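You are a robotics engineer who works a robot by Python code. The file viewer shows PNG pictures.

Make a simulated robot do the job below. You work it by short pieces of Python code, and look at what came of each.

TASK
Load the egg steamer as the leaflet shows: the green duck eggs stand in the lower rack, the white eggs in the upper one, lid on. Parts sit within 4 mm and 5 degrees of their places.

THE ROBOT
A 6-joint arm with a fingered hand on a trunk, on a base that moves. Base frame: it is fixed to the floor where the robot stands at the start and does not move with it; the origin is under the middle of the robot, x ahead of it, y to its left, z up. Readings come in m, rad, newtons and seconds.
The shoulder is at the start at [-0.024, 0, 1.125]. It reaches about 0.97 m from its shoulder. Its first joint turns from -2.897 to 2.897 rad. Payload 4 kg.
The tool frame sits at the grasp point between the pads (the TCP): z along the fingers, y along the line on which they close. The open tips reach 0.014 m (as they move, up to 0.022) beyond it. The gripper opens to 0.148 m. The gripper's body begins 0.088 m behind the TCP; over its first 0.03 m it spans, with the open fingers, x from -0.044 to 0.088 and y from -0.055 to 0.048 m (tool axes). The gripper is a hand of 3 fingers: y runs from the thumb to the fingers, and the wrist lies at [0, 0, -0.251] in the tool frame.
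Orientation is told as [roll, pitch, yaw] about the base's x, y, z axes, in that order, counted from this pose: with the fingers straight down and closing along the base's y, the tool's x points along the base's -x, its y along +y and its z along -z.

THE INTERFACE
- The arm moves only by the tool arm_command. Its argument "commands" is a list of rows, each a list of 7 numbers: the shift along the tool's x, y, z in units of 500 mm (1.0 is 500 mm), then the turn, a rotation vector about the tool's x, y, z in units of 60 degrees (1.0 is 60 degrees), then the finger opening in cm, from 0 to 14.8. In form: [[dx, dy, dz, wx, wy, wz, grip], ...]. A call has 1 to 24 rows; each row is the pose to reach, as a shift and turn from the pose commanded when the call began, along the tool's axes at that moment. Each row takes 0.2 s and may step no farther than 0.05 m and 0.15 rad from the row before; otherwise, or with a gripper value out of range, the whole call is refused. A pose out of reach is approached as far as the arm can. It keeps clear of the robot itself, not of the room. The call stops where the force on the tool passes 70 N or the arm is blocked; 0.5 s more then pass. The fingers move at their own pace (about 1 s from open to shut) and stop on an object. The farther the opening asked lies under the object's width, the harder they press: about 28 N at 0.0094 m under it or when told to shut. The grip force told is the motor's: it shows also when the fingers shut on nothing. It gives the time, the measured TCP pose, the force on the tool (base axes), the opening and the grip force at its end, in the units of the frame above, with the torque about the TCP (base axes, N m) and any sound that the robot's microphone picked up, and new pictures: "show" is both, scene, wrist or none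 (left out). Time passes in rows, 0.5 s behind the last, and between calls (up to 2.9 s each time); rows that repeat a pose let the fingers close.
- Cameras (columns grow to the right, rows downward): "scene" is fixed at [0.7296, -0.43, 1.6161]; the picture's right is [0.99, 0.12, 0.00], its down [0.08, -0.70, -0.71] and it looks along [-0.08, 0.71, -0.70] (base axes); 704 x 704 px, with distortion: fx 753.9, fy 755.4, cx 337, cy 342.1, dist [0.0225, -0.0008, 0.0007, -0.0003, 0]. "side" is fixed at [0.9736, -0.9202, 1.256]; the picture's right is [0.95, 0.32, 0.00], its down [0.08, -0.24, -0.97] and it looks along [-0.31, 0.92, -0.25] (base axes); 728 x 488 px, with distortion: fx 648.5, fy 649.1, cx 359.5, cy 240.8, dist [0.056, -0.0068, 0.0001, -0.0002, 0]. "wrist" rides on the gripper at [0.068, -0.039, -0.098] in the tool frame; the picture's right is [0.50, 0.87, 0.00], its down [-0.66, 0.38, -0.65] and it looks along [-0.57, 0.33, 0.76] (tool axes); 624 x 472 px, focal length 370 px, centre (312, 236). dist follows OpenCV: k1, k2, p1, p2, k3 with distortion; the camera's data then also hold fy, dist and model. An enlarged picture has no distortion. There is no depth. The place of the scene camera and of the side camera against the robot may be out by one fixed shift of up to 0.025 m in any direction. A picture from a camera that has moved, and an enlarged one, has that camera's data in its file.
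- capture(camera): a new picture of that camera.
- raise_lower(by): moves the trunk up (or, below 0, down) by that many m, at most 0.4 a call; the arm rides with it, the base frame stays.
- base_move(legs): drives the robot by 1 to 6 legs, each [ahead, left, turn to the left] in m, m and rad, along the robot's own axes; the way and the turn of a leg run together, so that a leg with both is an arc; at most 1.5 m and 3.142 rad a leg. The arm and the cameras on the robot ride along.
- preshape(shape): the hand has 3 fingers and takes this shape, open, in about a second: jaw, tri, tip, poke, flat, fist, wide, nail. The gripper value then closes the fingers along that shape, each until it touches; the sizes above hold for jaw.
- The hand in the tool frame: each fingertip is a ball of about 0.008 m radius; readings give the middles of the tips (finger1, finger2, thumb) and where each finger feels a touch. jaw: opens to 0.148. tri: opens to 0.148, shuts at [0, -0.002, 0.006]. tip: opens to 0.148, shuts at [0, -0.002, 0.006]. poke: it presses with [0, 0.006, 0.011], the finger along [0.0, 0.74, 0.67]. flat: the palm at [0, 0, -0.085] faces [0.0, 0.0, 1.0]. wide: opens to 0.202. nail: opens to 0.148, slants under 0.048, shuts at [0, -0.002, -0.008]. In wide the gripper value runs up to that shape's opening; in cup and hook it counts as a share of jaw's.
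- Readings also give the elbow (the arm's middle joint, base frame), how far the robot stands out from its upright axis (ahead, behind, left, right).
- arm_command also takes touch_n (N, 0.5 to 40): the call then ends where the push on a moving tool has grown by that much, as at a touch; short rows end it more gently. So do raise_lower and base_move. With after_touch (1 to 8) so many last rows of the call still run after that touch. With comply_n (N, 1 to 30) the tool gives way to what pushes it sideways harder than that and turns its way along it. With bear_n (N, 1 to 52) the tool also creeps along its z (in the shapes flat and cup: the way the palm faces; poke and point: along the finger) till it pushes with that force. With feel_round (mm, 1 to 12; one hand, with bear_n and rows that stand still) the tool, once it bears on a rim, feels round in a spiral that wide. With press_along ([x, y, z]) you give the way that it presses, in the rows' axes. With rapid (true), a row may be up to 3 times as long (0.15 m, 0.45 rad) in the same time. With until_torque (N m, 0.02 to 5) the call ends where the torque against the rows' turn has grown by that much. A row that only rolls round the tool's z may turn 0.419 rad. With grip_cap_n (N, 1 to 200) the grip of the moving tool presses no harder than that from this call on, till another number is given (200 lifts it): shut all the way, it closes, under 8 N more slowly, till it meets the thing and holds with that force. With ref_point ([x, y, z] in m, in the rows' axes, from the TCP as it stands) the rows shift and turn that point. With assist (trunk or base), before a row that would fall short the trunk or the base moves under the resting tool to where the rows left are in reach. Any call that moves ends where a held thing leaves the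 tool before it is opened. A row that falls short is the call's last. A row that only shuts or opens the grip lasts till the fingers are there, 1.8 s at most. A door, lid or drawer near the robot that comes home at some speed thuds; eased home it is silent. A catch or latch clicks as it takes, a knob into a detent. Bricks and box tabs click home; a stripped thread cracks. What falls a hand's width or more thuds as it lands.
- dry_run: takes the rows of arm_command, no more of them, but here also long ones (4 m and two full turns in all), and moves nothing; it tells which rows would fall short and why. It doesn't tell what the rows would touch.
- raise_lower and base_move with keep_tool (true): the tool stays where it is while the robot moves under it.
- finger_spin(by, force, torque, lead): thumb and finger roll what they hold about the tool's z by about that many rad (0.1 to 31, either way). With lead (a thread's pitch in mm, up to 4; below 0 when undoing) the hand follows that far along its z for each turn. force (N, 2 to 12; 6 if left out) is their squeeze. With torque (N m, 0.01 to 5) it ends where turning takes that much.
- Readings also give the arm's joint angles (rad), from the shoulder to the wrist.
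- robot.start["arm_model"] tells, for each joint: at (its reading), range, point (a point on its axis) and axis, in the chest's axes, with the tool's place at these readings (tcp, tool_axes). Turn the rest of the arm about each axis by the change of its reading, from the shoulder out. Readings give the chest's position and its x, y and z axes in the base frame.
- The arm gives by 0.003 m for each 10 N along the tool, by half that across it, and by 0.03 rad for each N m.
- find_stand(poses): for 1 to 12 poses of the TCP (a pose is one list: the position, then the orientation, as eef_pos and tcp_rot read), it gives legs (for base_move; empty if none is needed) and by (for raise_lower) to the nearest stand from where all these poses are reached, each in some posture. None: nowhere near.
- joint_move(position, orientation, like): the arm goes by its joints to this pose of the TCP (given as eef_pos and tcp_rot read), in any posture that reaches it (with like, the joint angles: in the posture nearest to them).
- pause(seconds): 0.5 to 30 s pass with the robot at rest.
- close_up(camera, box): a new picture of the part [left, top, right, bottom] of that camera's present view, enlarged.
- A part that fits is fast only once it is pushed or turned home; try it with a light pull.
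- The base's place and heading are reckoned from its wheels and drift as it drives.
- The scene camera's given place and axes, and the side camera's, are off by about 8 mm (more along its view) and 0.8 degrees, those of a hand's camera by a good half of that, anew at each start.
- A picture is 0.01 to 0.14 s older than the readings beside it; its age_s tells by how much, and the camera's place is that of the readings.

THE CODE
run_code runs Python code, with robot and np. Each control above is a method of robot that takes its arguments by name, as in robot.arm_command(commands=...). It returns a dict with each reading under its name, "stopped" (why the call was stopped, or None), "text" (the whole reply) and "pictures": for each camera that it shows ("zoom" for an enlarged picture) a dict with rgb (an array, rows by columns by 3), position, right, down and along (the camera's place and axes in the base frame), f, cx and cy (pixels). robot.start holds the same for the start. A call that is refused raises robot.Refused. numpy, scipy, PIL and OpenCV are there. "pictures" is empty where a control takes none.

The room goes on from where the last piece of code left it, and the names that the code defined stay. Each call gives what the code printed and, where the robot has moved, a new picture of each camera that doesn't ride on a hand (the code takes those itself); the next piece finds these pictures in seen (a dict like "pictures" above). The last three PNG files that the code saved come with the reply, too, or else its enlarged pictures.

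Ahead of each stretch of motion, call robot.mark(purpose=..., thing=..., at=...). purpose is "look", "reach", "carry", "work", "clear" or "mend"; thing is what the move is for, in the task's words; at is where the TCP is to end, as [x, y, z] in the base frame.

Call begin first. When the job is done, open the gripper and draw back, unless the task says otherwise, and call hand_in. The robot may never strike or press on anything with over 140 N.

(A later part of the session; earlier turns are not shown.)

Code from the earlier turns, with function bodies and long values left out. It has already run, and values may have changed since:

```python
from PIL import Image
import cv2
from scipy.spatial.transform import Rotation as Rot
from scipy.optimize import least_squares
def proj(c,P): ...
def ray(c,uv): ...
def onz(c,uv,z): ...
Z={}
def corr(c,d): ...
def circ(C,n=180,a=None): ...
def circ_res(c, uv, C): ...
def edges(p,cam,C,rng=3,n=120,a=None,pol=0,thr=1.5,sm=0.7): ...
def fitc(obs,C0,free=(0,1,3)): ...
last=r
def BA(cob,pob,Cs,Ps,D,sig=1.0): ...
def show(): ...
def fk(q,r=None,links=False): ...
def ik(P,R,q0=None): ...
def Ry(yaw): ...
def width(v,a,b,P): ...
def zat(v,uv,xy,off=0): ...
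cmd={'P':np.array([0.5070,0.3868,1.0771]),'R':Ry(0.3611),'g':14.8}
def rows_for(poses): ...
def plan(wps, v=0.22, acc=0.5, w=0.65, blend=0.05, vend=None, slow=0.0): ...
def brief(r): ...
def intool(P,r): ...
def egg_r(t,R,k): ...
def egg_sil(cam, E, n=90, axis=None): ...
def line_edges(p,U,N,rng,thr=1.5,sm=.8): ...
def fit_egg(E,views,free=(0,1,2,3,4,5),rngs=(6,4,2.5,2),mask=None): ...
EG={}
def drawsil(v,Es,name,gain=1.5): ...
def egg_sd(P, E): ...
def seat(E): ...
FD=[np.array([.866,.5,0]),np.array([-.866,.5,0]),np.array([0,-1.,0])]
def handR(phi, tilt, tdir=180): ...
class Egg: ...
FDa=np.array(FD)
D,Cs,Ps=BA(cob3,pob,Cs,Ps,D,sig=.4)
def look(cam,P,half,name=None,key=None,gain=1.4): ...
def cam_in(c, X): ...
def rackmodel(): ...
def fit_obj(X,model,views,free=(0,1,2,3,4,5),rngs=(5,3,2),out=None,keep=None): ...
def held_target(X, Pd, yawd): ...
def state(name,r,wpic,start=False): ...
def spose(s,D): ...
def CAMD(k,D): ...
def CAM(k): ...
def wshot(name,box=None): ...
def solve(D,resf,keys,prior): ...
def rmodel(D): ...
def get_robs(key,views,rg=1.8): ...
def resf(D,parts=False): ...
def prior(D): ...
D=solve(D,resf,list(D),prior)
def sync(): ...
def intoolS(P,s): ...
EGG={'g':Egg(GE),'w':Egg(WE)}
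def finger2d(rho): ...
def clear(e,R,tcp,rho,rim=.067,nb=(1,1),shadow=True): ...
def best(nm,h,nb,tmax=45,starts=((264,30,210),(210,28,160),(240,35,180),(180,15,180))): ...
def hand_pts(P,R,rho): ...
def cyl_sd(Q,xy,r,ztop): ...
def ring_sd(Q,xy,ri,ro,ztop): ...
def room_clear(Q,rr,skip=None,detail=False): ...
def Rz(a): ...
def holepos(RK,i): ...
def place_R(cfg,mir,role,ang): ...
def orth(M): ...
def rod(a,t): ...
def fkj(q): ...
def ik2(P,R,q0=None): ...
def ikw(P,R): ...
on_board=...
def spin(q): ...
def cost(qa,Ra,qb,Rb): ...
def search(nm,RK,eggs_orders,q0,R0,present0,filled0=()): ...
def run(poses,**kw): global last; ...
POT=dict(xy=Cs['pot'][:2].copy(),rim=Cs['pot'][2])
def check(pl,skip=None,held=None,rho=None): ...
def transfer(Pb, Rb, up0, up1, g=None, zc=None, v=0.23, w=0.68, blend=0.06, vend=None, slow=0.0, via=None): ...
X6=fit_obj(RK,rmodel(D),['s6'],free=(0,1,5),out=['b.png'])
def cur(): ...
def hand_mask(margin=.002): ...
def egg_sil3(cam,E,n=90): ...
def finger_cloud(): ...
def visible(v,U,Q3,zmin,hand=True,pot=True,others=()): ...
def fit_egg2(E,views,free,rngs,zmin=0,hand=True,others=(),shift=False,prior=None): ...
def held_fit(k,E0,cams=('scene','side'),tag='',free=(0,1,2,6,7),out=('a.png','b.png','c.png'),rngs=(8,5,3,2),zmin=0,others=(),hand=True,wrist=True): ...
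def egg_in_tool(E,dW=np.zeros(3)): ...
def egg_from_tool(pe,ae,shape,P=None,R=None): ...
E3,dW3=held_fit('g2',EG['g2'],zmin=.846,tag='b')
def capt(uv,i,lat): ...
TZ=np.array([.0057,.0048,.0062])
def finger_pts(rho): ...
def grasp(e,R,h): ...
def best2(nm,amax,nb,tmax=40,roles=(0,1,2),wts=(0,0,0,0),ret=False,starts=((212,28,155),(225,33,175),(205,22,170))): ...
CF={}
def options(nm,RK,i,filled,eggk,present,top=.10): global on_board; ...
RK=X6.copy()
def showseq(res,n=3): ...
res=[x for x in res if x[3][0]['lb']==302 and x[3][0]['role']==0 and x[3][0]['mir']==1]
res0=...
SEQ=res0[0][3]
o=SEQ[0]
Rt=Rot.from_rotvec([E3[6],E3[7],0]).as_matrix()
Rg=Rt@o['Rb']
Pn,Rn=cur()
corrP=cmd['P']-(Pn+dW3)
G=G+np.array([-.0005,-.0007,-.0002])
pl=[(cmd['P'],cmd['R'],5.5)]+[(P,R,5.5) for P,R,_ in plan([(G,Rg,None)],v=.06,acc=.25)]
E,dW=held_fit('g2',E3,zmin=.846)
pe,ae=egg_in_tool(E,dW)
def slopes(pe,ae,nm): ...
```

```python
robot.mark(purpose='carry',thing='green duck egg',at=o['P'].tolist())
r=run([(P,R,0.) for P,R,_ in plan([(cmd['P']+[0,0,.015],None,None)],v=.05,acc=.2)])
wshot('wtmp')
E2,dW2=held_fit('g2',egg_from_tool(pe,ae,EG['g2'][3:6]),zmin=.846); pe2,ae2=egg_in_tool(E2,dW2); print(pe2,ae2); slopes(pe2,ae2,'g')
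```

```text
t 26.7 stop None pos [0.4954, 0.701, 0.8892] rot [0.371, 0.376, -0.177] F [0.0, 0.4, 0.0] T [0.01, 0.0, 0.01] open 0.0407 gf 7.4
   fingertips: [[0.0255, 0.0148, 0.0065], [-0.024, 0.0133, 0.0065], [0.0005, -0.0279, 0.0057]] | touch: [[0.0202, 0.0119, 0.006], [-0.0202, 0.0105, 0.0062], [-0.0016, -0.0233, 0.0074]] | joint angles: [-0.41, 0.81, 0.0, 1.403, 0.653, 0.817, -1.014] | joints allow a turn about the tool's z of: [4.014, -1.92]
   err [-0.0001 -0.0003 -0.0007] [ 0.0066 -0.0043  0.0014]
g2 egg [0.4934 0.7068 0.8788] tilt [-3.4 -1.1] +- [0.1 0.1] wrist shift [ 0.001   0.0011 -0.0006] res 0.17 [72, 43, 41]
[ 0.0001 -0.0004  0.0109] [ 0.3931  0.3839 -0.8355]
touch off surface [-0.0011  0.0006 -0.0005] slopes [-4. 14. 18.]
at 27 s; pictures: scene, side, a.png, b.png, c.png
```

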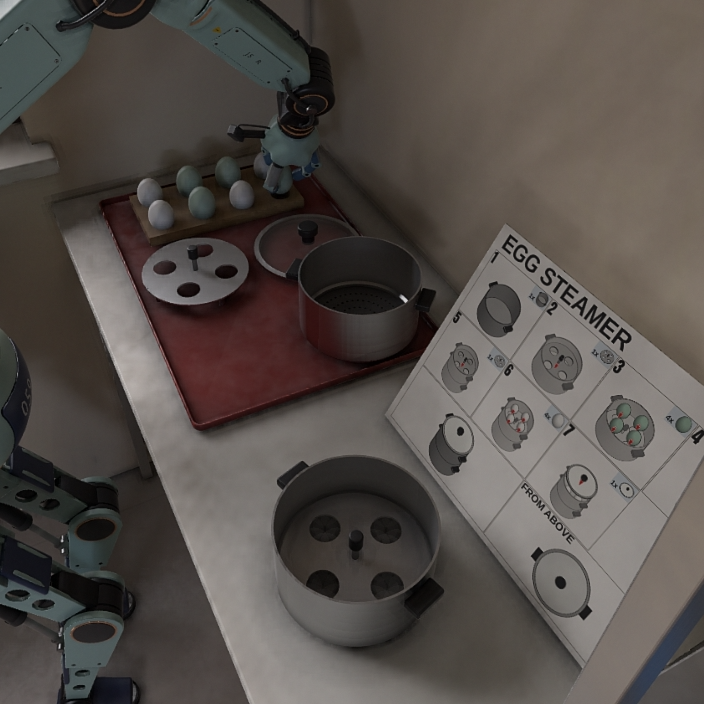

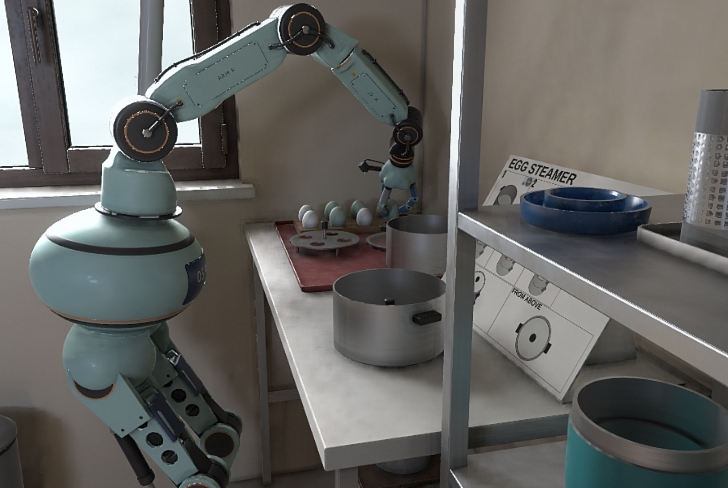

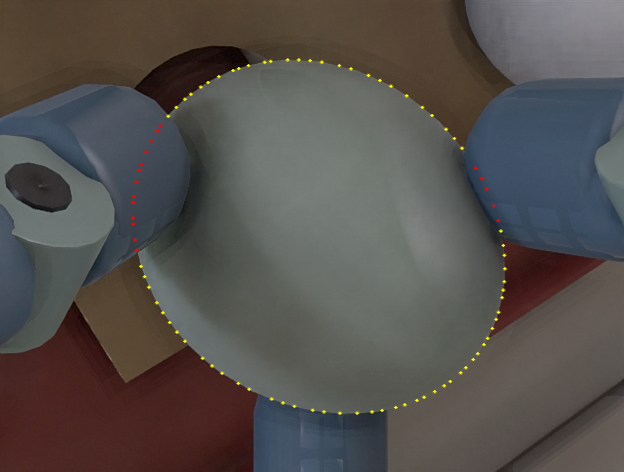

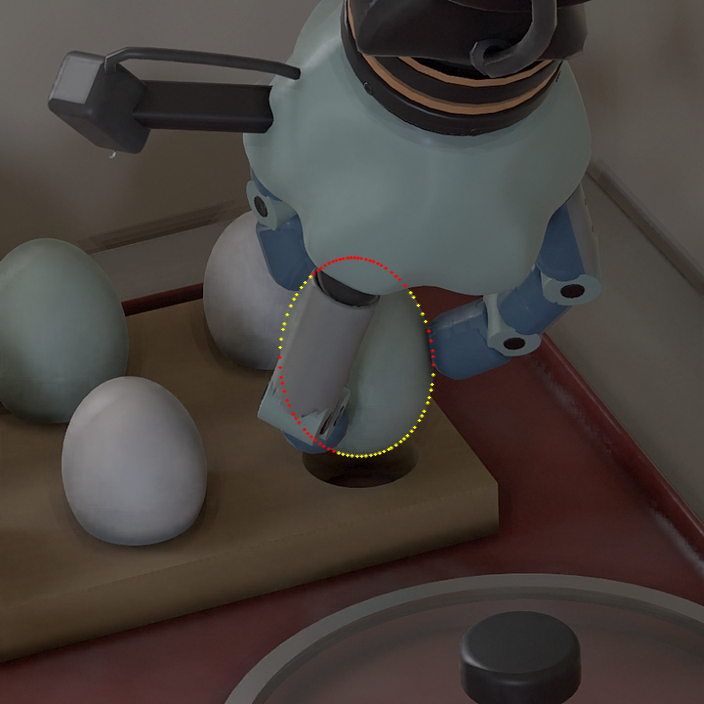

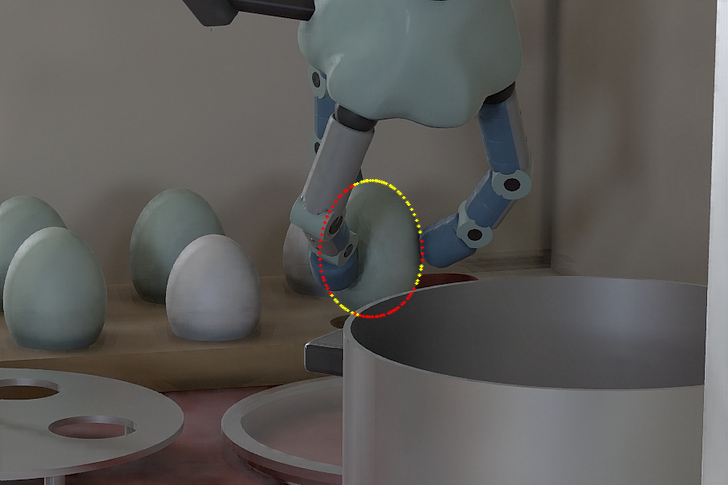

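```python
def upright(R,ae):
    a=R@ae; rv=np.cross(a,[0,0,1]); rv*=np.arcsin(min(1,np.linalg.norm(rv)))/max(np.linalg.norm(rv),1e-9); return Rot.from_rotvec(rv).as_matrix()@R
def seatpos(o): return holepos(RK,o['hole'])[0]+[0,0,EGG[o['egg'][0]].seat]
def held_pts(pe,ae,nm): E=EGG[nm].E; return np.array([pe+ae*(E[1]-E[0]+.002)*s for s in (-1,0,1)]),np.array([E[0]-.002,E[0],E[0]-.002])
def carry(o,pe,ae,hov=.062,zc=None,via=None):
    Rp=upright(o['R'],ae); Pp=seatpos(o)-Rp@pe; H_=Pp+[0,0,hov]; zc=zc or Pp[2]+.112
    pl=transfer(H_,Rp,max(zc-cmd['P'][2],.06),zc-H_[2],g=0.,v=.2,blend=[.07,.03] if via is None else [.07]+[.1]*len(via)+[.03],via=via)
    wc=check(pl,skip=o['egg'],held=held_pts(pe,ae,o['egg'][0]),rho=.029); return pl,wc
pe,ae=pe2,ae2
pl,wc=carry(o,pe,ae); assert min(wc.values())>.002
r=run(pl); on_board.discard('g2')
wshot('wtmp')
E2,dW2=held_fit('g2',egg_from_tool(pe,ae,EG['g2'][3:6])); pe2,ae2=egg_in_tool(E2,dW2); print(pe2,ae2,'target',seatpos(o)); slopes(pe2,ae2,'g')
```

```text
rows 23 step 0.039 turn 0.057 dq [0.08 0.08 0.   0.09 0.03 0.05 0.05] J6min 0.82 J7 -1.32 -0.92 q end [ 0.83  0.78  0.    1.36  0.78  1.1  -1.28]
   near {'board': 17, 'w2': 27, 'pot': 16}
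t 31.8 stop None pos [0.7288, 0.036, 0.9408] rot [0.434, 0.407, -1.097] F [0.3, 0.1, -0.4] T [-0.02, -0.01, -0.01] open 0.0405 gf 7.4
   fingertips: [[0.0244, 0.0138, 0.0062], [-0.0239, 0.0133, 0.0064], [0.0005, -0.0279, 0.0057]] | touch: [[0.0202, 0.0105, 0.0053], [-0.0197, 0.011, 0.0074], [-0.0005, -0.0218, 0.0065]] | joint angles: [0.836, 0.791, 0.0, 1.361, 0.782, 1.108, -1.292] | joints allow a turn about the tool's z of: [4.189, -1.571]
   err [-0.0009 -0.0006 -0.0028] [ 0.004  -0.0014  0.0051]
g2 egg [0.7318 0.0408 0.931 ] tilt [ 1.5 -0.9] +- [0.1 0.1] wrist shift [ 0.0006 -0.0004 -0.0003] res 0.26 [70, 3, 51]
[-0.0001 -0.0005  0.0112] [ 0.381   0.3646 -0.8496] target [0.7316 0.0422 0.8723]
touch off surface [-0.0014  0.0001 -0.0015] slopes [-2. 13. 20.]
at 32 s; pictures: scene, side, a.png, b.png, c.png
```

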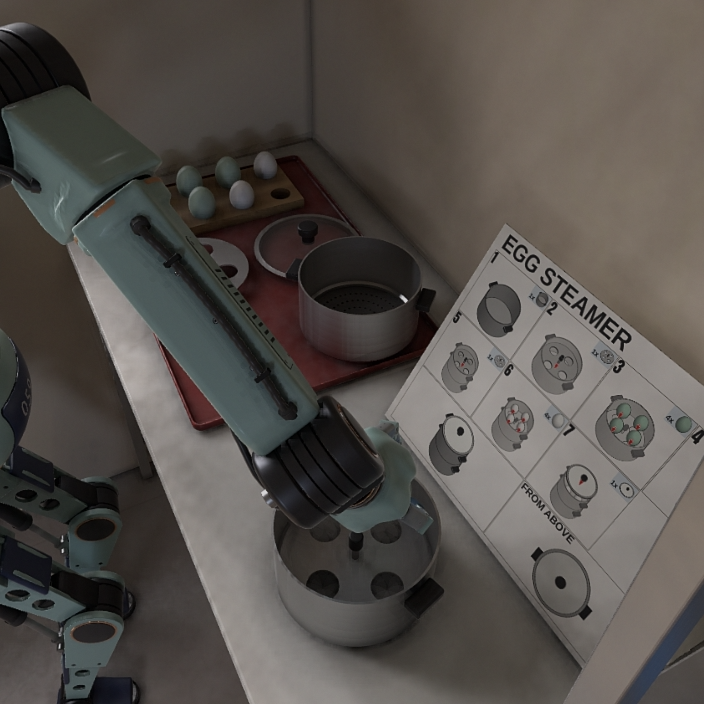

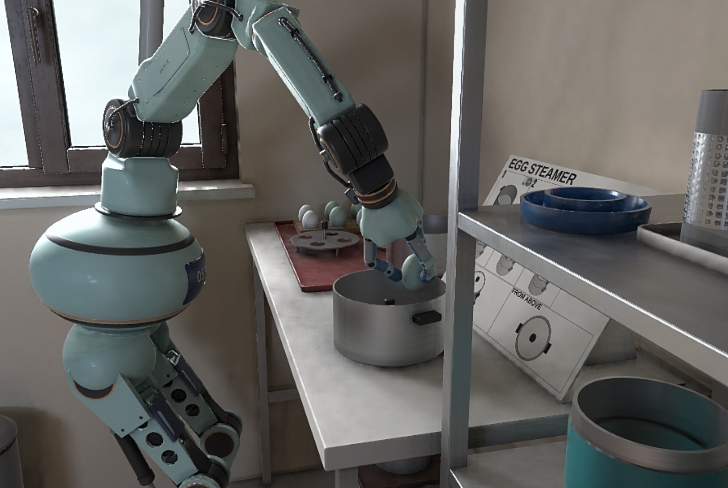

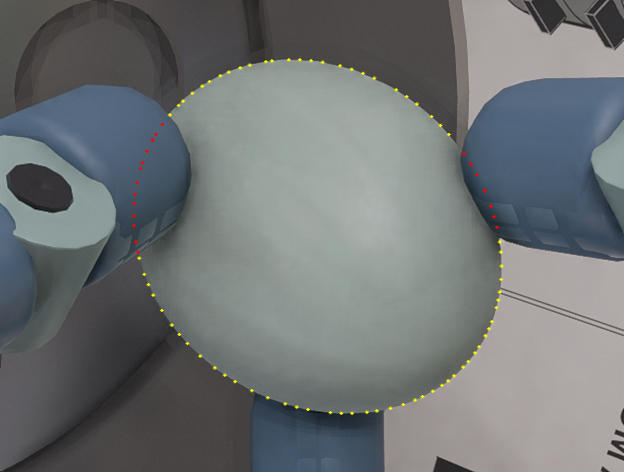

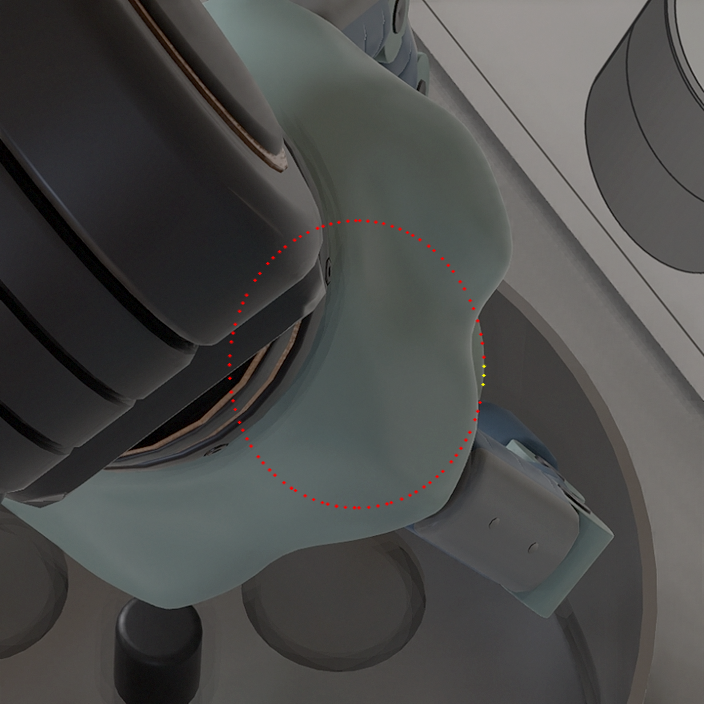

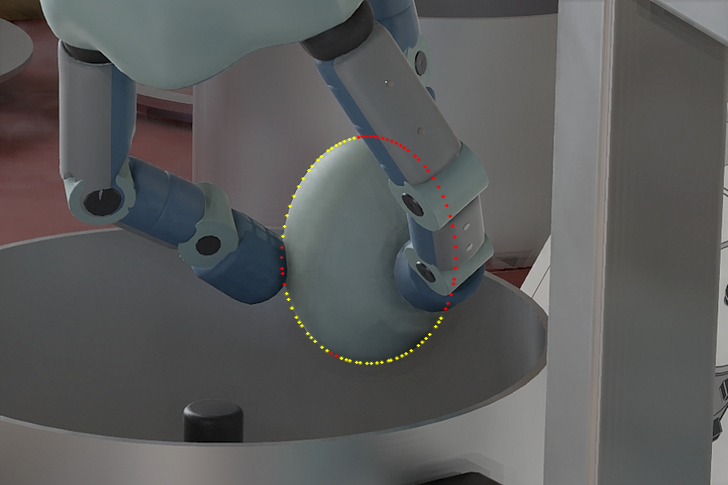

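```python
def wrist_offset(v,objs,E=None,others=(),out=None,rngs=(6,3,2),rot=False):
    # shift of the wrist camera that makes known circles (world frame) fit
    c0=CAM(v); d=np.zeros(6); oth=list(others)+([E] if E is not None else [])
    for rg in rngs:
        c=corr(c0,d); obs=[]
        for C,pol in objs:
            e=edges(Z[v],c,C,rng=rg,n=160 if C[3]>.05 else 48,thr=2.,pol=pol)
            if not len(e): continue
            Q3=onz(c,e,C[2]); ok=visible2(c,e,Q3,oth,C[2]<POT['rim']-.002)
            if ok.sum(): obs.append((C,e[ok]))
        def f(x):
            c=corr(c0,x); r=np.concatenate([circ_res(c,e,C) for C,e in obs]); fs=.4 if rg<4 else 1.
            return np.r_[np.sign(r)*np.sqrt(np.log1p((r/fs)**2)),x[:3]/.002,x[3:]/.002]
        s=least_squares(f,d,x_scale=.001); d=s.x
    c=corr(c0,d); res=np.concatenate([circ_res(c,e,C) for C,e in obs]); print('wrist offset',d,'res',np.median(abs(res)).round(2),[len(e) for _,e in obs])
    if out:
        im=np.ascontiguousarray(np.clip(255*(Z[v]['rgb']/255.)**(1/1.5),0,255).astype(np.uint8))
        for C,e in obs:
            Q=onz(c,e,C[2]); a=np.arctan2(Q[:,1]-C[1],Q[:,0]-C[0])
            for u in proj(c,circ(C,a=a)): cv2.circle(im,(int(u[0]*16),int(u[1]*16)),12,(255,255,0),-1,cv2.LINE_AA,4)
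        Image.fromarray(im).save(out)
    return d
def visible2(c,U,Q3,others,pot=True):
    d=ray(c,U); dist3=np.linalg.norm(Q3-c['position'],axis=1)
    Q,rr=finger_cloud(); Q,rr=Q[:60],rr[:60]+.002
    rel=Q-c['position']; t=d@rel.T; dd=np.sqrt(np.maximum((rel**2).sum(1)-t*t,0)); ok=~((dd<rr)&(t>0)).any(1)
    s=np.linspace(0.003,.3,200)[None,:,None]; X=Q3[:,None]-d[:,None]*s; X=np.where(s<dist3[:,None,None],X,9)
    if pot:
        pr=np.hypot(X[...,0]-POT['xy'][0],X[...,1]-POT['xy'][1]); ok&=~((pr>.085)&(X[...,2]<POT['rim']+.001)).any(1)
        ok&=~((np.hypot(X[...,0]-RK[0],X[...,1]-RK[1])<.009)&(X[...,2]<RK[2]+.044)&(X[...,2]>RK[2]+.01)).any(1)
    for E in others: ok&=~(np.linalg.norm((X-E[:3])/[E[3],E[3],E[4]],axis=2)<1.08).any(1)
    return ok
PLACED={}
def pot_objs():
    return [(np.r_[POT['xy'],POT['rim'],.0859],1)]+[(np.r_[holepos(RK,i)[0],D['hole'][1]],1) for i in range(4) if i not in PLACED]
def egg_vs_pot(E,dW,out='a.png'):
    v='w%.1f'%last['t']; d=wrist_offset(v,pot_objs(),E,others=list(PLACED.values()),out=out)
    c=CAM(v); Ew=c['position']+d[:3]+Rot.from_rotvec(d[3:]).apply(E[:3]-dW-c['position']); print('egg by wrist+pot',Ew,'by fixed',E[:3]); return Ew
Ew=egg_vs_pot(E2,dW2); print('target',seatpos(o))
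```

```text
wrist offset [ 0.001   0.0006 -0.0007  0.0032  0.0015  0.0014] res 0.21 [38, 20, 36, 8]
egg by wrist+pot [0.732  0.0422 0.9304] by fixed [0.7318 0.0408 0.931 ]
target [0.7316 0.0422 0.8723]
at 32 s; pictures: a.png
```

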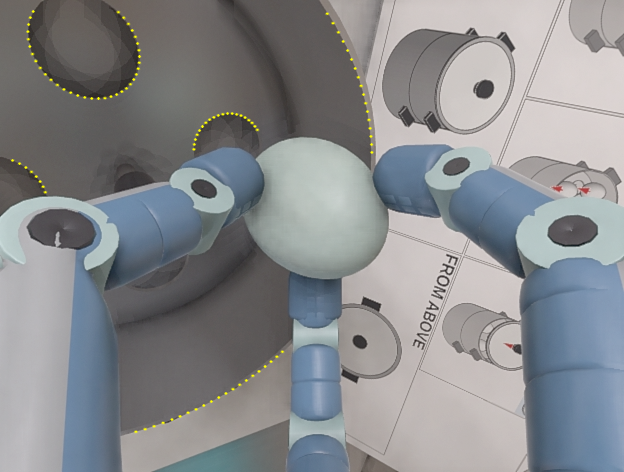

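```python
def move_egg(Epos,tilt,target):
    dR=Rot.from_rotvec([-tilt[0],-tilt[1],0]).as_matrix(); return np.array(target)+dR@(cmd['P']-Epos),dR@cmd['R']
Pq,Rq=move_egg((Ew*2+E2[:3])/3,E2[6:8]*.7,seatpos(o)+[0,0,.004])
def pot_clear(P,R,rho):
    Q,rr=hand_pts(P,R,rho); c=dict(wall=(ring_sd(Q,POT['xy'],.0859,.0885,POT['rim'])-rr).min(),knob=(cyl_sd(Q,RK[:2],.0065,RK[2]+.041)-rr-.0015).min(),floor=(Q[:,2]-rr-RK[2]).min())
    for i,E in PLACED.items(): c['egg%d'%i]=(EGG['g' if E[3]>.0222 else 'w'].sd(Q-E[:3],True)-rr).min()
    return {k:round(float(v*1e3),1) for k,v in c.items()}
def rhos(): return np.array([np.array(f)@u for f,u in zip(last['fingertips'],FD)])
Rp=upright(cmd['R'],ae2); print(pot_clear(seatpos(o)-Rp@pe2,Rp,rhos()),pot_clear(seatpos(o)-Rp@pe2,Rp,rhos()+.0035))
r=run([(P,R,0.) for P,R,_ in plan([(Pq,Rq,None)],v=.06,acc=.2)])
wshot('wtmp')
E2,dW2=held_fit('g2',egg_from_tool(pe2,ae2,EG['g2'][3:6]),cams=(),out=('b.png',)); pe2,ae2=egg_in_tool(E2,dW2); print(pe2,ae2)
Ew=egg_vs_pot(E2,dW2); print('target',seatpos(o))
look('scene',Cs['pot'][:3]+[0,0,-.03],100,'c.png');
```

```text
{'wall': 3.9, 'knob': -0.4, 'floor': 5.2} {'wall': 1.2, 'knob': 0.5, 'floor': 4.0}
t 33.4 stop None pos [0.7283, 0.0376, 0.8878] rot [0.419, 0.395, -1.111] F [0.1, 1.3, -1.0] T [0.02, -0.01, -0.04] open 0.0404 gf 8.2
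   fingertips: [[0.0244, 0.0138, 0.0062], [-0.0239, 0.0142, 0.0059], [0.0005, -0.0279, 0.0057]] | touch: [[0.0204, 0.0105, 0.0059], [-0.0185, 0.0114, 0.0074], [-0.0014, -0.022, 0.0074]] | joint angles: [0.819, 0.867, 0.0, 1.374, 0.806, 1.021, -1.339] | joints allow a turn about the tool's z of: [4.189, -1.571]
   err [-0.0012  0.0003 -0.0017] [ 0.0055 -0.0053 -0.003 ]
g2 egg [0.7316 0.0425 0.8779] tilt [0.6 0.1] +- [0.1 0.2] wrist shift [0. 0. 0.] res 0.19 [64]
[-0.0002 -0.0001  0.0116] [ 0.375   0.374  -0.8482]
wrist offset [-0.      0.0012 -0.0007 -0.0007 -0.0062 -0.0041] res 0.45 [33, 30, 23]
egg by wrist+pot [0.7322 0.0433 0.8777] by fixed [0.7316 0.0425 0.8779]
target [0.7316 0.0422 0.8723]
at 33 s; pictures: scene, side, b.png, a.png, c.png
```

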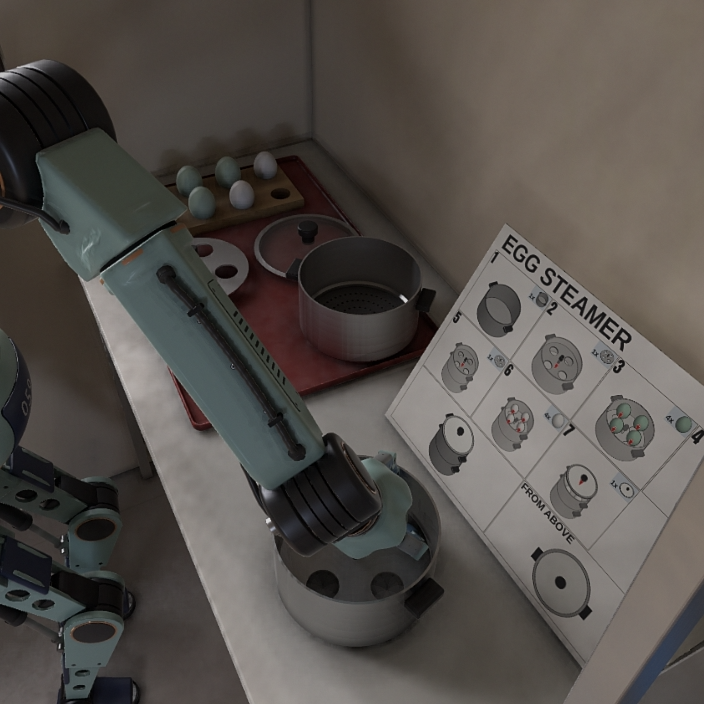

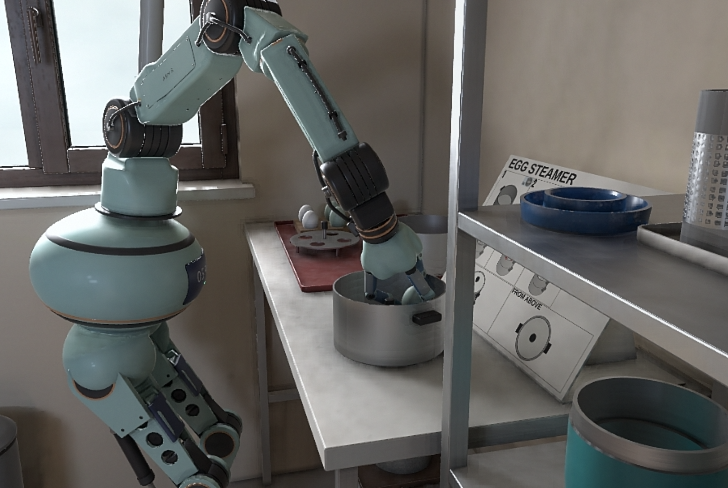

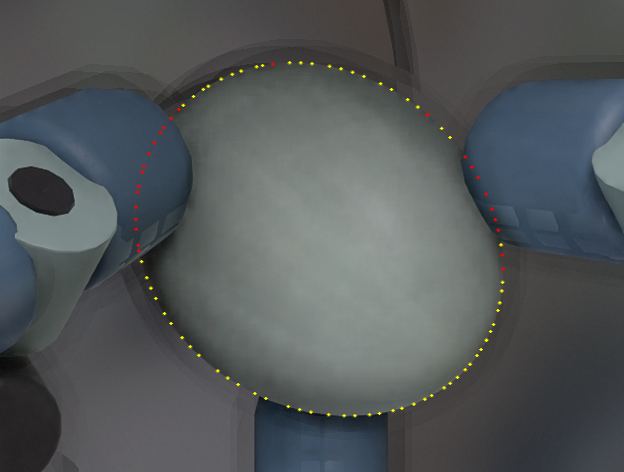

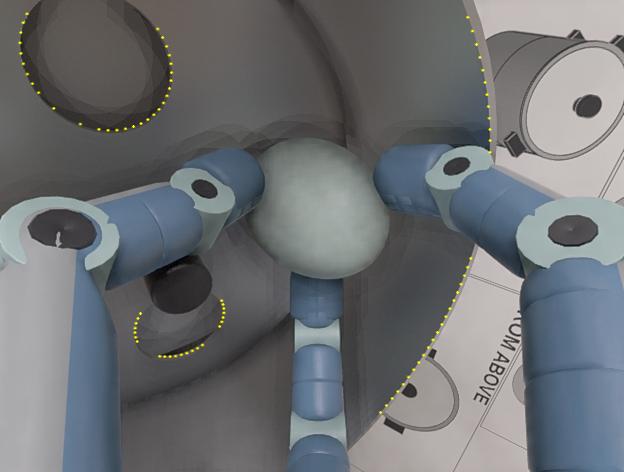

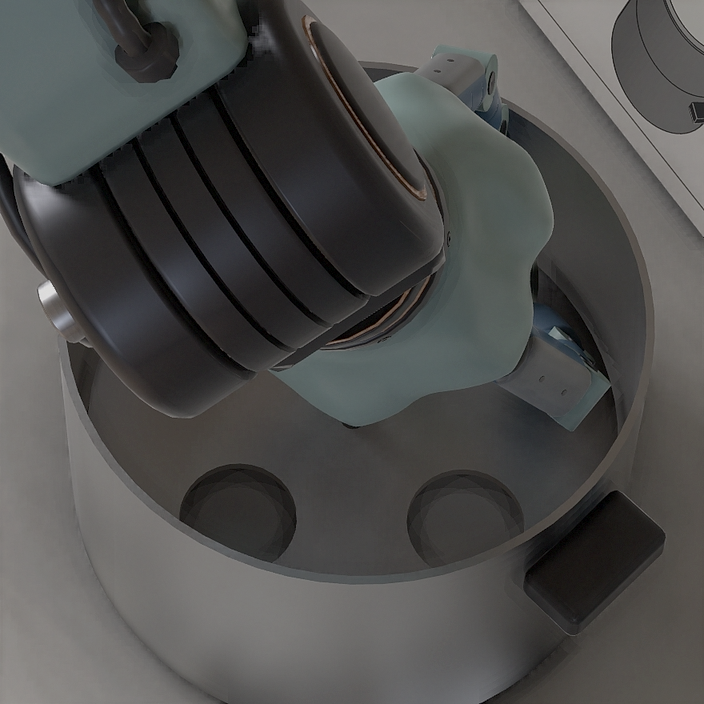

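```python
Rp=upright(cmd['R'],(ae2+ae)/np.linalg.norm(ae2+ae))
for dy in (-8,-6,-4,-2,0,2,4):
    R_=Rz(dy)@Rp; print(dy,pot_clear(seatpos(o)-R_@pe2,R_,rhos()),pot_clear(seatpos(o)-R_@pe2,R_,rhos()+.0035))
def retreat_scan(P,R,rho,Epos,nm,show=6):
    out=[]
    for tx in np.arange(-.7,.71,.1):
        for ty in np.arange(-.7,.71,.1):
            d=np.array([tx,ty,1.]); cs=[];ce=[]
            for s in (.002,.005,.01,.015,.02,.03):
                Pp=P+d*s; Q,rr=hand_pts(Pp,R,rho); c=dict(wall=(ring_sd(Q,POT['xy'],.0859,.0885,POT['rim'])-rr).min(),knob=(cyl_sd(Q,RK[:2],.0065,RK[2]+.041)-rr-.0015).min())
                for i,E in PLACED.items(): c[i]=(EGG[nm].sd(Q-E[:3])-rr).min()-.0005
                cs.append(min(c.values())); T=(FDa*np.broadcast_to(rho,3)[:,None]+TZ[:,None]*[0,0,1])@R.T+Pp; ce.append((EGG[nm].sd(T-Epos)-.0069).min())
            out.append((min(min(cs),min(ce))+.05*np.mean(np.minimum(cs,ce)),tx,ty,min(cs),min(ce)))
    out.sort(key=lambda x:-x[0])
    for x in out[:show]+[x for x in out if abs(x[1])<.01 and abs(x[2])<.01]: print('  dir',np.round(x[1:3],1),'room %.1f egg %.1f'%(x[3]*1e3,x[4]*1e3))
    return np.array([out[0][1],out[0][2],1.])
R_=Rz(-3)@Rp; print(R_[:,2]); retreat_scan(seatpos(o)-R_@pe2,R_,np.array([.0322,.0305,.032]),seatpos(o),'g');
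```

```text
-8 {'wall': 3.3, 'knob': 6.5, 'floor': 4.9} {'wall': 0.5, 'knob': 7.3, 'floor': 3.7}
-6 {'wall': 3.6, 'knob': 4.8, 'floor': 4.9} {'wall': 0.8, 'knob': 5.7, 'floor': 3.7}
-4 {'wall': 3.9, 'knob': 3.1, 'floor': 4.9} {'wall': 1.2, 'knob': 4.1, 'floor': 3.7}
-2 {'wall': 4.3, 'knob': 1.4, 'floor': 4.9} {'wall': 1.6, 'knob': 2.4, 'floor': 3.7}
0 {'wall': 4.7, 'knob': -0.2, 'floor': 4.9} {'wall': 2.0, 'knob': 0.8, 'floor': 3.7}
2 {'wall': 5.1, 'knob': -1.9, 'floor': 4.9} {'wall': 2.4, 'knob': -0.9, 'floor': 3.7}
4 {'wall': 4.4, 'knob': -3.6, 'floor': 4.9} {'wall': 2.3, 'knob': -2.6, 'floor': 3.7}
[ 0.2359  0.4853 -0.8419]
  dir [-0.2 -0.2] room 1.5 egg 1.4
  dir [-0.3 -0.3] room 1.7 egg 1.4
  dir [-0.1 -0.2] room 1.4 egg 1.6
  dir [-0.3 -0.2] room 1.5 egg 1.3
  dir [-0.4 -0.3] room 1.8 egg 1.3
  dir [-0.2 -0.1] room 1.3 egg 1.3
  dir [-0. -0.] room 0.9 egg 1.4
at 33 s; pictures: none, as the robot has not moved
```

```python
Epos=(Ew+E2[:3])/2
Rq=Rz(-3)@cmd['R']; Pq=seatpos(o)+Rz(-3)@(cmd['P']-Epos)
r=run([(Pq+[0,0,z],Rq,0.) for z in (.003,.0012,0,-.001,-.002,-.003)],touch_n=2.0)
print('stopped at',cmd['P']-Pq)
wshot('wtmp')
E2,dW2=held_fit('g2',egg_from_tool(pe2,ae2,EG['g2'][3:6]),cams=(),out=('b.png',),zmin=RK[2]); print(egg_in_tool(E2,dW2))
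Ew=egg_vs_pot(E2,dW2); print('target',seatpos(o))
look('scene',Cs['pot'][:3]+[0,0,-.03],100,'c.png');
```

```text
t 34.9 stop stopped in row 5: the force on the tool changed by as much as was asked; the commanded pose now lies on the row's line, as far along as the tool got pos [0.7286, 0.037, 0.8835] rot [0.414, 0.397, -1.167] F [-0.7, 0.4, 0.4] T [-0.02, -0.02, 0.0] open 0.0406 gf 7.7
   fingertips: [[0.0244, 0.0138, 0.0062], [-0.0239, 0.0142, 0.0059], [-0.0003, -0.0264, 0.0055]] | touch: [[0.0196, 0.0117, 0.0064], [-0.0185, 0.0124, 0.0067], [-0.0013, -0.0216, 0.007]] | joint angles: [0.819, 0.86, 0.0, 1.405, 0.829, 0.984, -1.321] | joints allow a turn about the tool's z of: [4.189, -1.571] | stopped in row 5: the force on the tool changed by as much as was asked; the commanded pose now lies on the row's line, as far along as the tool got
   err [-0.0002  0.0003  0.    ] [ 0.0052 -0.0006 -0.0047]
stopped at [ 0.      0.     -0.0006]
g2 egg [0.7309 0.0421 0.8736] tilt [1.  0.3] +- [0.1 0.2] wrist shift [0. 0. 0.] res 0.2 [60]
(array([-0.0002,  0.0001,  0.0116]), array([ 0.3701,  0.3705, -0.8519]))
wrist offset [ 0.0005  0.0003 -0.0006  0.0005 -0.003  -0.0034] res 0.22 [33, 39, 15]
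egg by wrist+pot [0.7316 0.0422 0.8732] by fixed [0.7309 0.0421 0.8736]
target [0.7316 0.0422 0.8723]
at 35 s; pictures: scene, side, b.png, a.png, c.png
```

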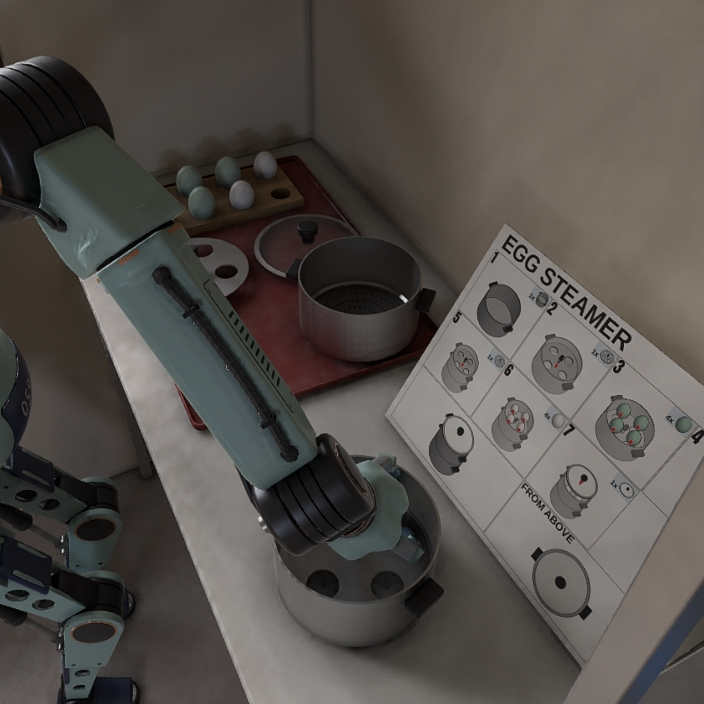

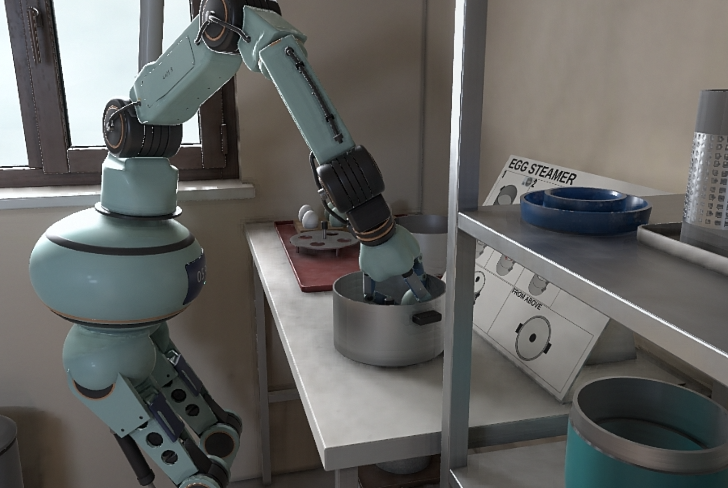

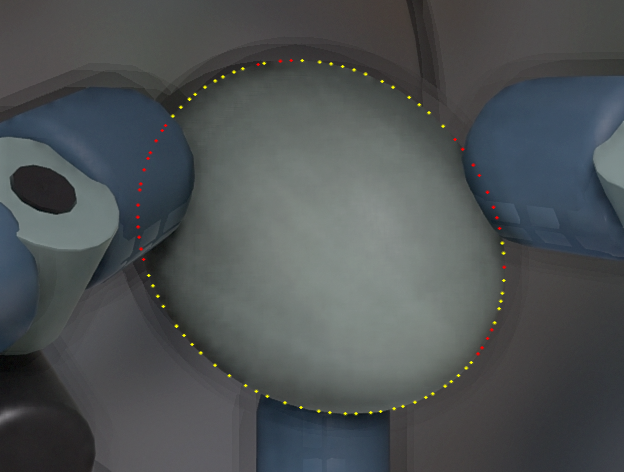

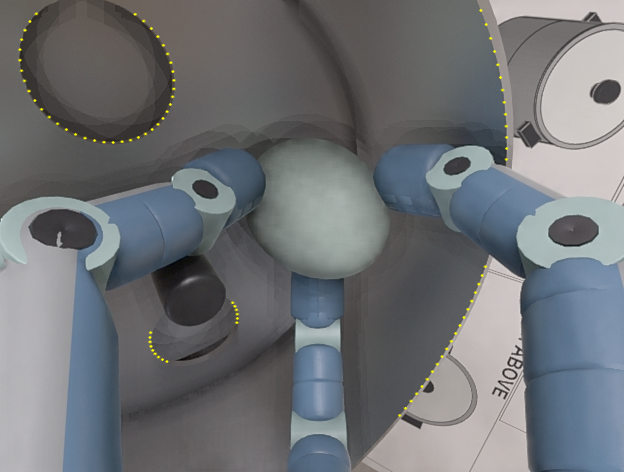

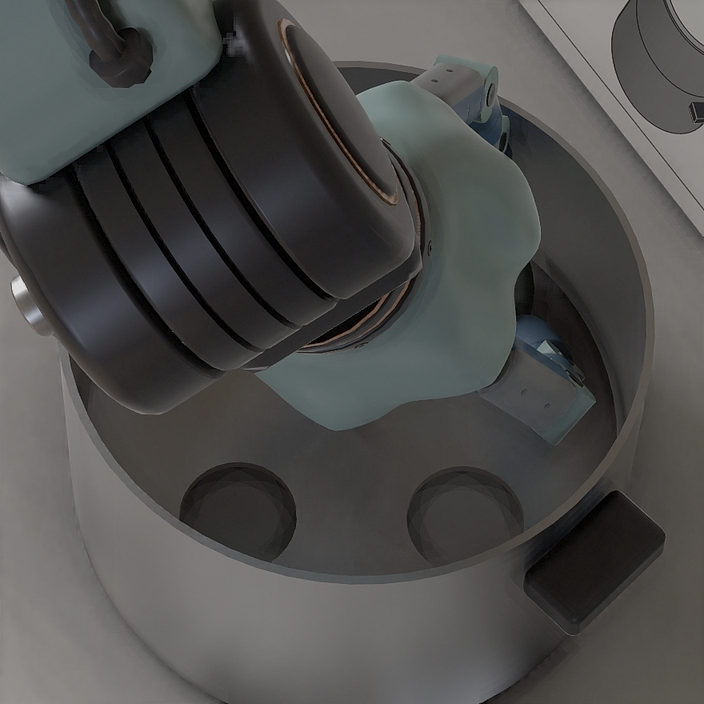

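```python
P0,R0=cmd['P'].copy(),cmd['R']
robot.mark(purpose='clear',thing='green duck egg',at=(P0+[-.008,-.01,.06]).tolist())
pl=[(P0,R0,4.7),(P0,R0,4.7)]+[(P,R,4.7) for P,R,_ in plan([(P0+[-.005,-.006,.03],None,None),(P0+[-.007,-.009,.06],None,None)],v=.07,acc=.15)]
r=run(pl)
E,dW=held_fit('g2',np.r_[seatpos(o),EG['g2'][3:6]],zmin=RK[2]); print(E[:3]-seatpos(o))
```

```text
t 37.3 stop None pos [0.7216, 0.0273, 0.9417] rot [0.413, 0.397, -1.167] F [0.6, 0.0, -0.5] T [-0.03, -0.02, 0.02] open 0.0466 gf 0.1
   fingertips: [[0.0283, 0.0161, 0.0066], [-0.0274, 0.017, 0.0063], [0.0003, -0.0311, 0.0059]] | joint angles: [0.846, 0.757, 0.0, 1.415, 0.78, 1.063, -1.262] | joints allow a turn about the tool's z of: [4.189, -1.745]
   err [-0.0002 -0.0004 -0.0018] [ 0.0048  0.0003 -0.0043]
g2 egg [0.7308 0.0424 0.8731] tilt [ 0.2 -0.6] +- [0.2 0.2] wrist shift [ 0.0001  0.0008 -0.0007] res 0.12 [67, 31, 37]
[-0.0008  0.0003  0.0007]
at 37 s; pictures: scene, side, a.png, b.png, c.png
```

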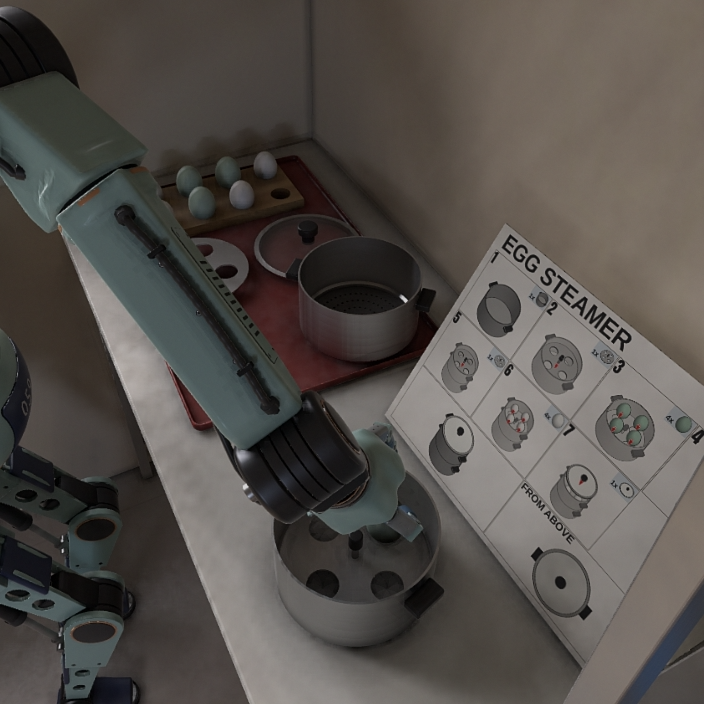

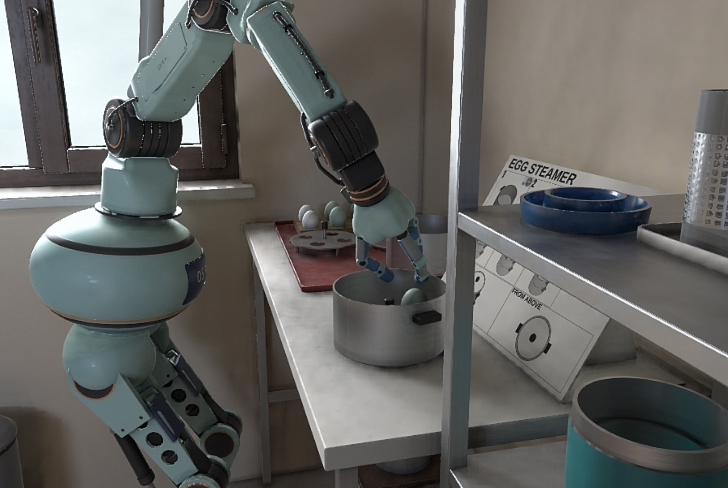

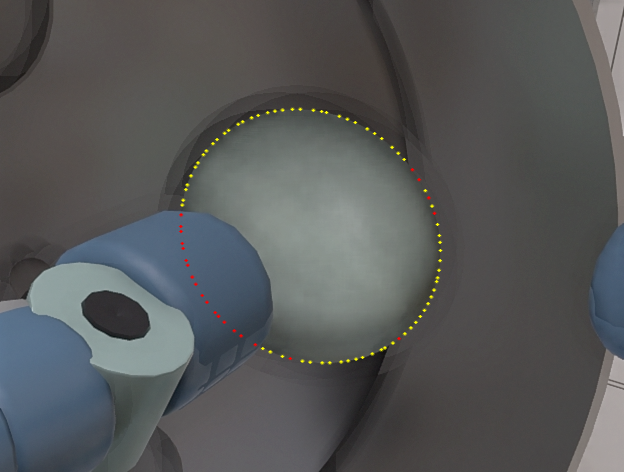

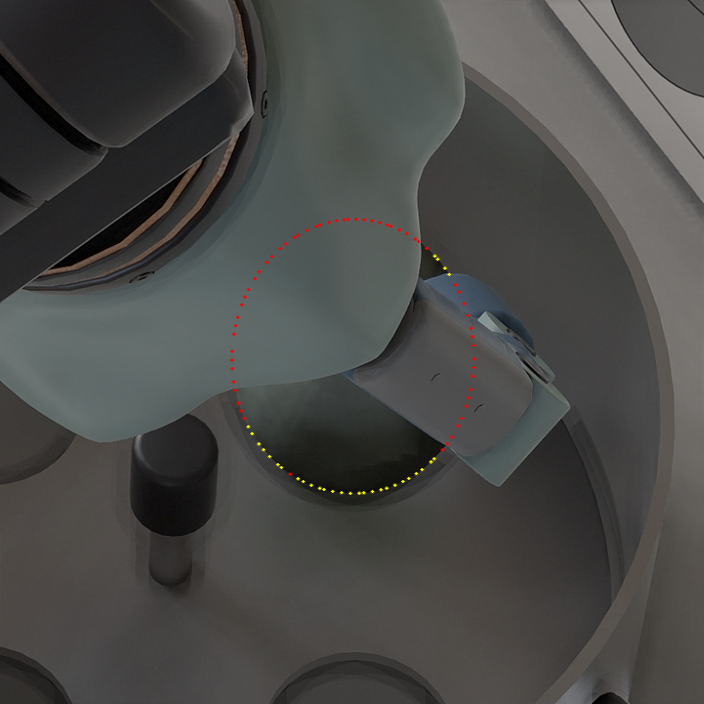

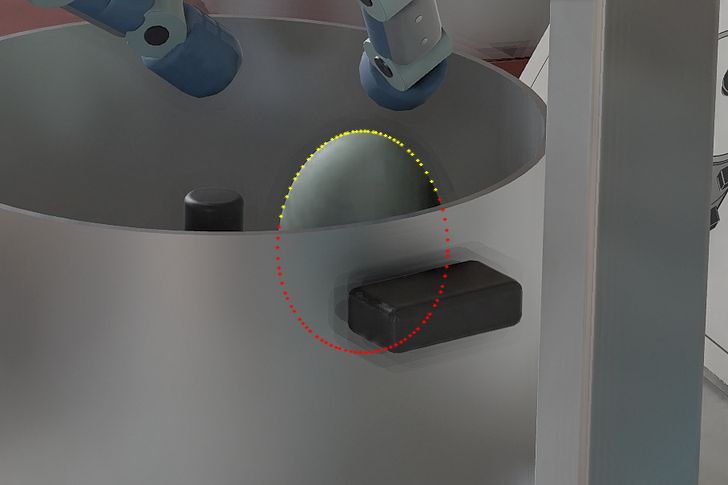

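```python
PLACED[0]=E.copy(); RK[2]=.8525
def approach_rows(o,first=(),up0=None,via=None,g=5.5,zc=None):
    pre=o['Pb']+[0,0,.045]; zc=zc or max(POT['rim']+.07,.985)
    wps=list(first); z0=(wps[-1][0] if wps else cmd['P'])
    wps+=[(np.r_[z0[:2],max(zc,z0[2]+.02)],cmd['R'],None)]+(via or [])+[(np.r_[pre[:2],.975],o['Rb'],None),(pre,o['Rb'],None)]
    bl=[.012]*len(first)+[.05]+[.1]*len(via or [])+[.04]
    return [(P,R,g) for P,R,_ in plan(wps,v=.23,w=.68,blend=bl)]
def look_egg(o):
    k=o['egg']; t='w%.1f'%last['t']; wshot(t); wshot(t)
    E,_,obs,e_,sd=fit_egg2(np.r_[EG[k],0,0],[t],(0,1,2),(7,4,2),zmin=.846,others=[EG[j] for j in on_board if j!=k])
    P,R=cur(); dP=(E[:3]-EG[k][:3])-(P-cmd['P']); print(k,'seen off by',E[:3]-EG[k][:3],'state-cmd',P-cmd['P'],'rot',Rot.from_matrix(R@cmd['R'].T).as_rotvec(),'-> correction',dP,'res',round(e_,2),obs[0][1].sum())
    drawsil(t,[E],'a.png',1.3); return dP
def look_pot(name='b.png'):
    global RK
    key='sp%.1f'%last['t']; look('scene',np.r_[POT['xy'],POT['rim']-.03],100 if POT['rim']<.95 else 112,key=key); c=CAM(key)
    C=np.r_[POT['xy'],POT['rim'],.0859]; C,e_=fitc([(c,edges(Z[key],c,C,rng=3,pol=1))],C,free=(0,1)); print('rim',C[:2],round(e_,2))
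    for i in list(PLACED):
        E,_,obs,e_,sd=fit_egg2(PLACED[i],[key],(0,1,6,7),(5,3,2),zmin=RK[2]+.003,hand=False,others=[PLACED[j] for j in PLACED if j!=i])
        print(' egg',i,E[:3],'tilt',np.degrees(E[6:8]).round(1),np.degrees(sd[2:4]).round(1),round(e_,2),obs[0][1].sum())
    def keep(v,cc,C,e): return visible2(c,e,onz(c,e,RK[2]),list(PLACED.values()))
    M=[m for i,m in enumerate(rmodel(D)[1:]) if i not in PLACED]
    im=np.ascontiguousarray(np.clip(255*(Z[key]['rgb']/255.)**(1/1.5),0,255).astype(np.uint8))
    kt=onz(c,proj(c,RK[:3]+[0,0,.0425]),RK[2]+.0425)
    X=fit_obj(RK,M,[key],free=(0,1,5) if len(M)>1 else (0,1),rngs=(3,2),keep=keep) if M else RK
    for u in np.concatenate([proj(cam_in(c,X),circ(C,24)) for C in M]+[egg_sil3(c,E,48)[0] for E in PLACED.values()]+[proj(c,circ(np.r_[X[:2],X[2]+.0418,.0068],16))]): cv2.circle(im,(int(u[0]*16),int(u[1]*16)),14,(255,255,0),-1,cv2.LINE_AA,4)
    Image.fromarray(im).save(name); return X
o=SEQ[1]
pl=approach_rows(o); wc=check(pl); assert min(wc.values())>.003
robot.mark(purpose='reach',thing='green duck egg',at=o['Pb'].tolist())
r=run(pl); dP=look_egg(o); X=look_pot()
```

```text
rows 19 step 0.045 turn 0.084 dq [0.12 0.12 0.   0.17 0.07 0.11 0.14] J6min 0.90 J7 -1.26 0.28 q end [-0.61  0.88  0.    1.2   0.16  1.49  0.27]
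   near {'g1': 20, 'g3': 22}
t 41.5 stop None pos [0.3771, 0.6305, 0.9205] rot [-0.593, 0.059, -0.929] F [0.1, -0.2, -0.3] T [0.01, -0.03, -0.02] open 0.0545 gf 0.1
   fingertips: [[0.0315, 0.0173, 0.0059], [-0.0302, 0.0185, 0.006], [0.0001, -0.0344, 0.0056]] | joint angles: [-0.611, 0.881, 0.0, 1.201, 0.162, 1.497, 0.272] | joints allow a turn about the tool's z of: [2.618, -3.142]
   err [ 0.0009 -0.0007  0.0005] [ 0.0006  0.0024 -0.0013]
g1 seen off by [ 0.0005  0.0003 -0.0007] state-cmd [ 0.0007 -0.0006  0.0011] rot [ 0.001   0.001  -0.0005] -> correction [-0.0002  0.0009 -0.0018] res 0.05 71
rim [0.6996 0.0045] 0.19
 egg 0 [0.7307 0.0425 0.8731] tilt [-0.  -0.7] [0.2 0.2] 0.07 75
fit [0.7    0.0048 0.8525] tilt deg [0. 0.] yaw 50.96 res 0.11 90
at 41 s; pictures: scene, side, a.png, b.png
```

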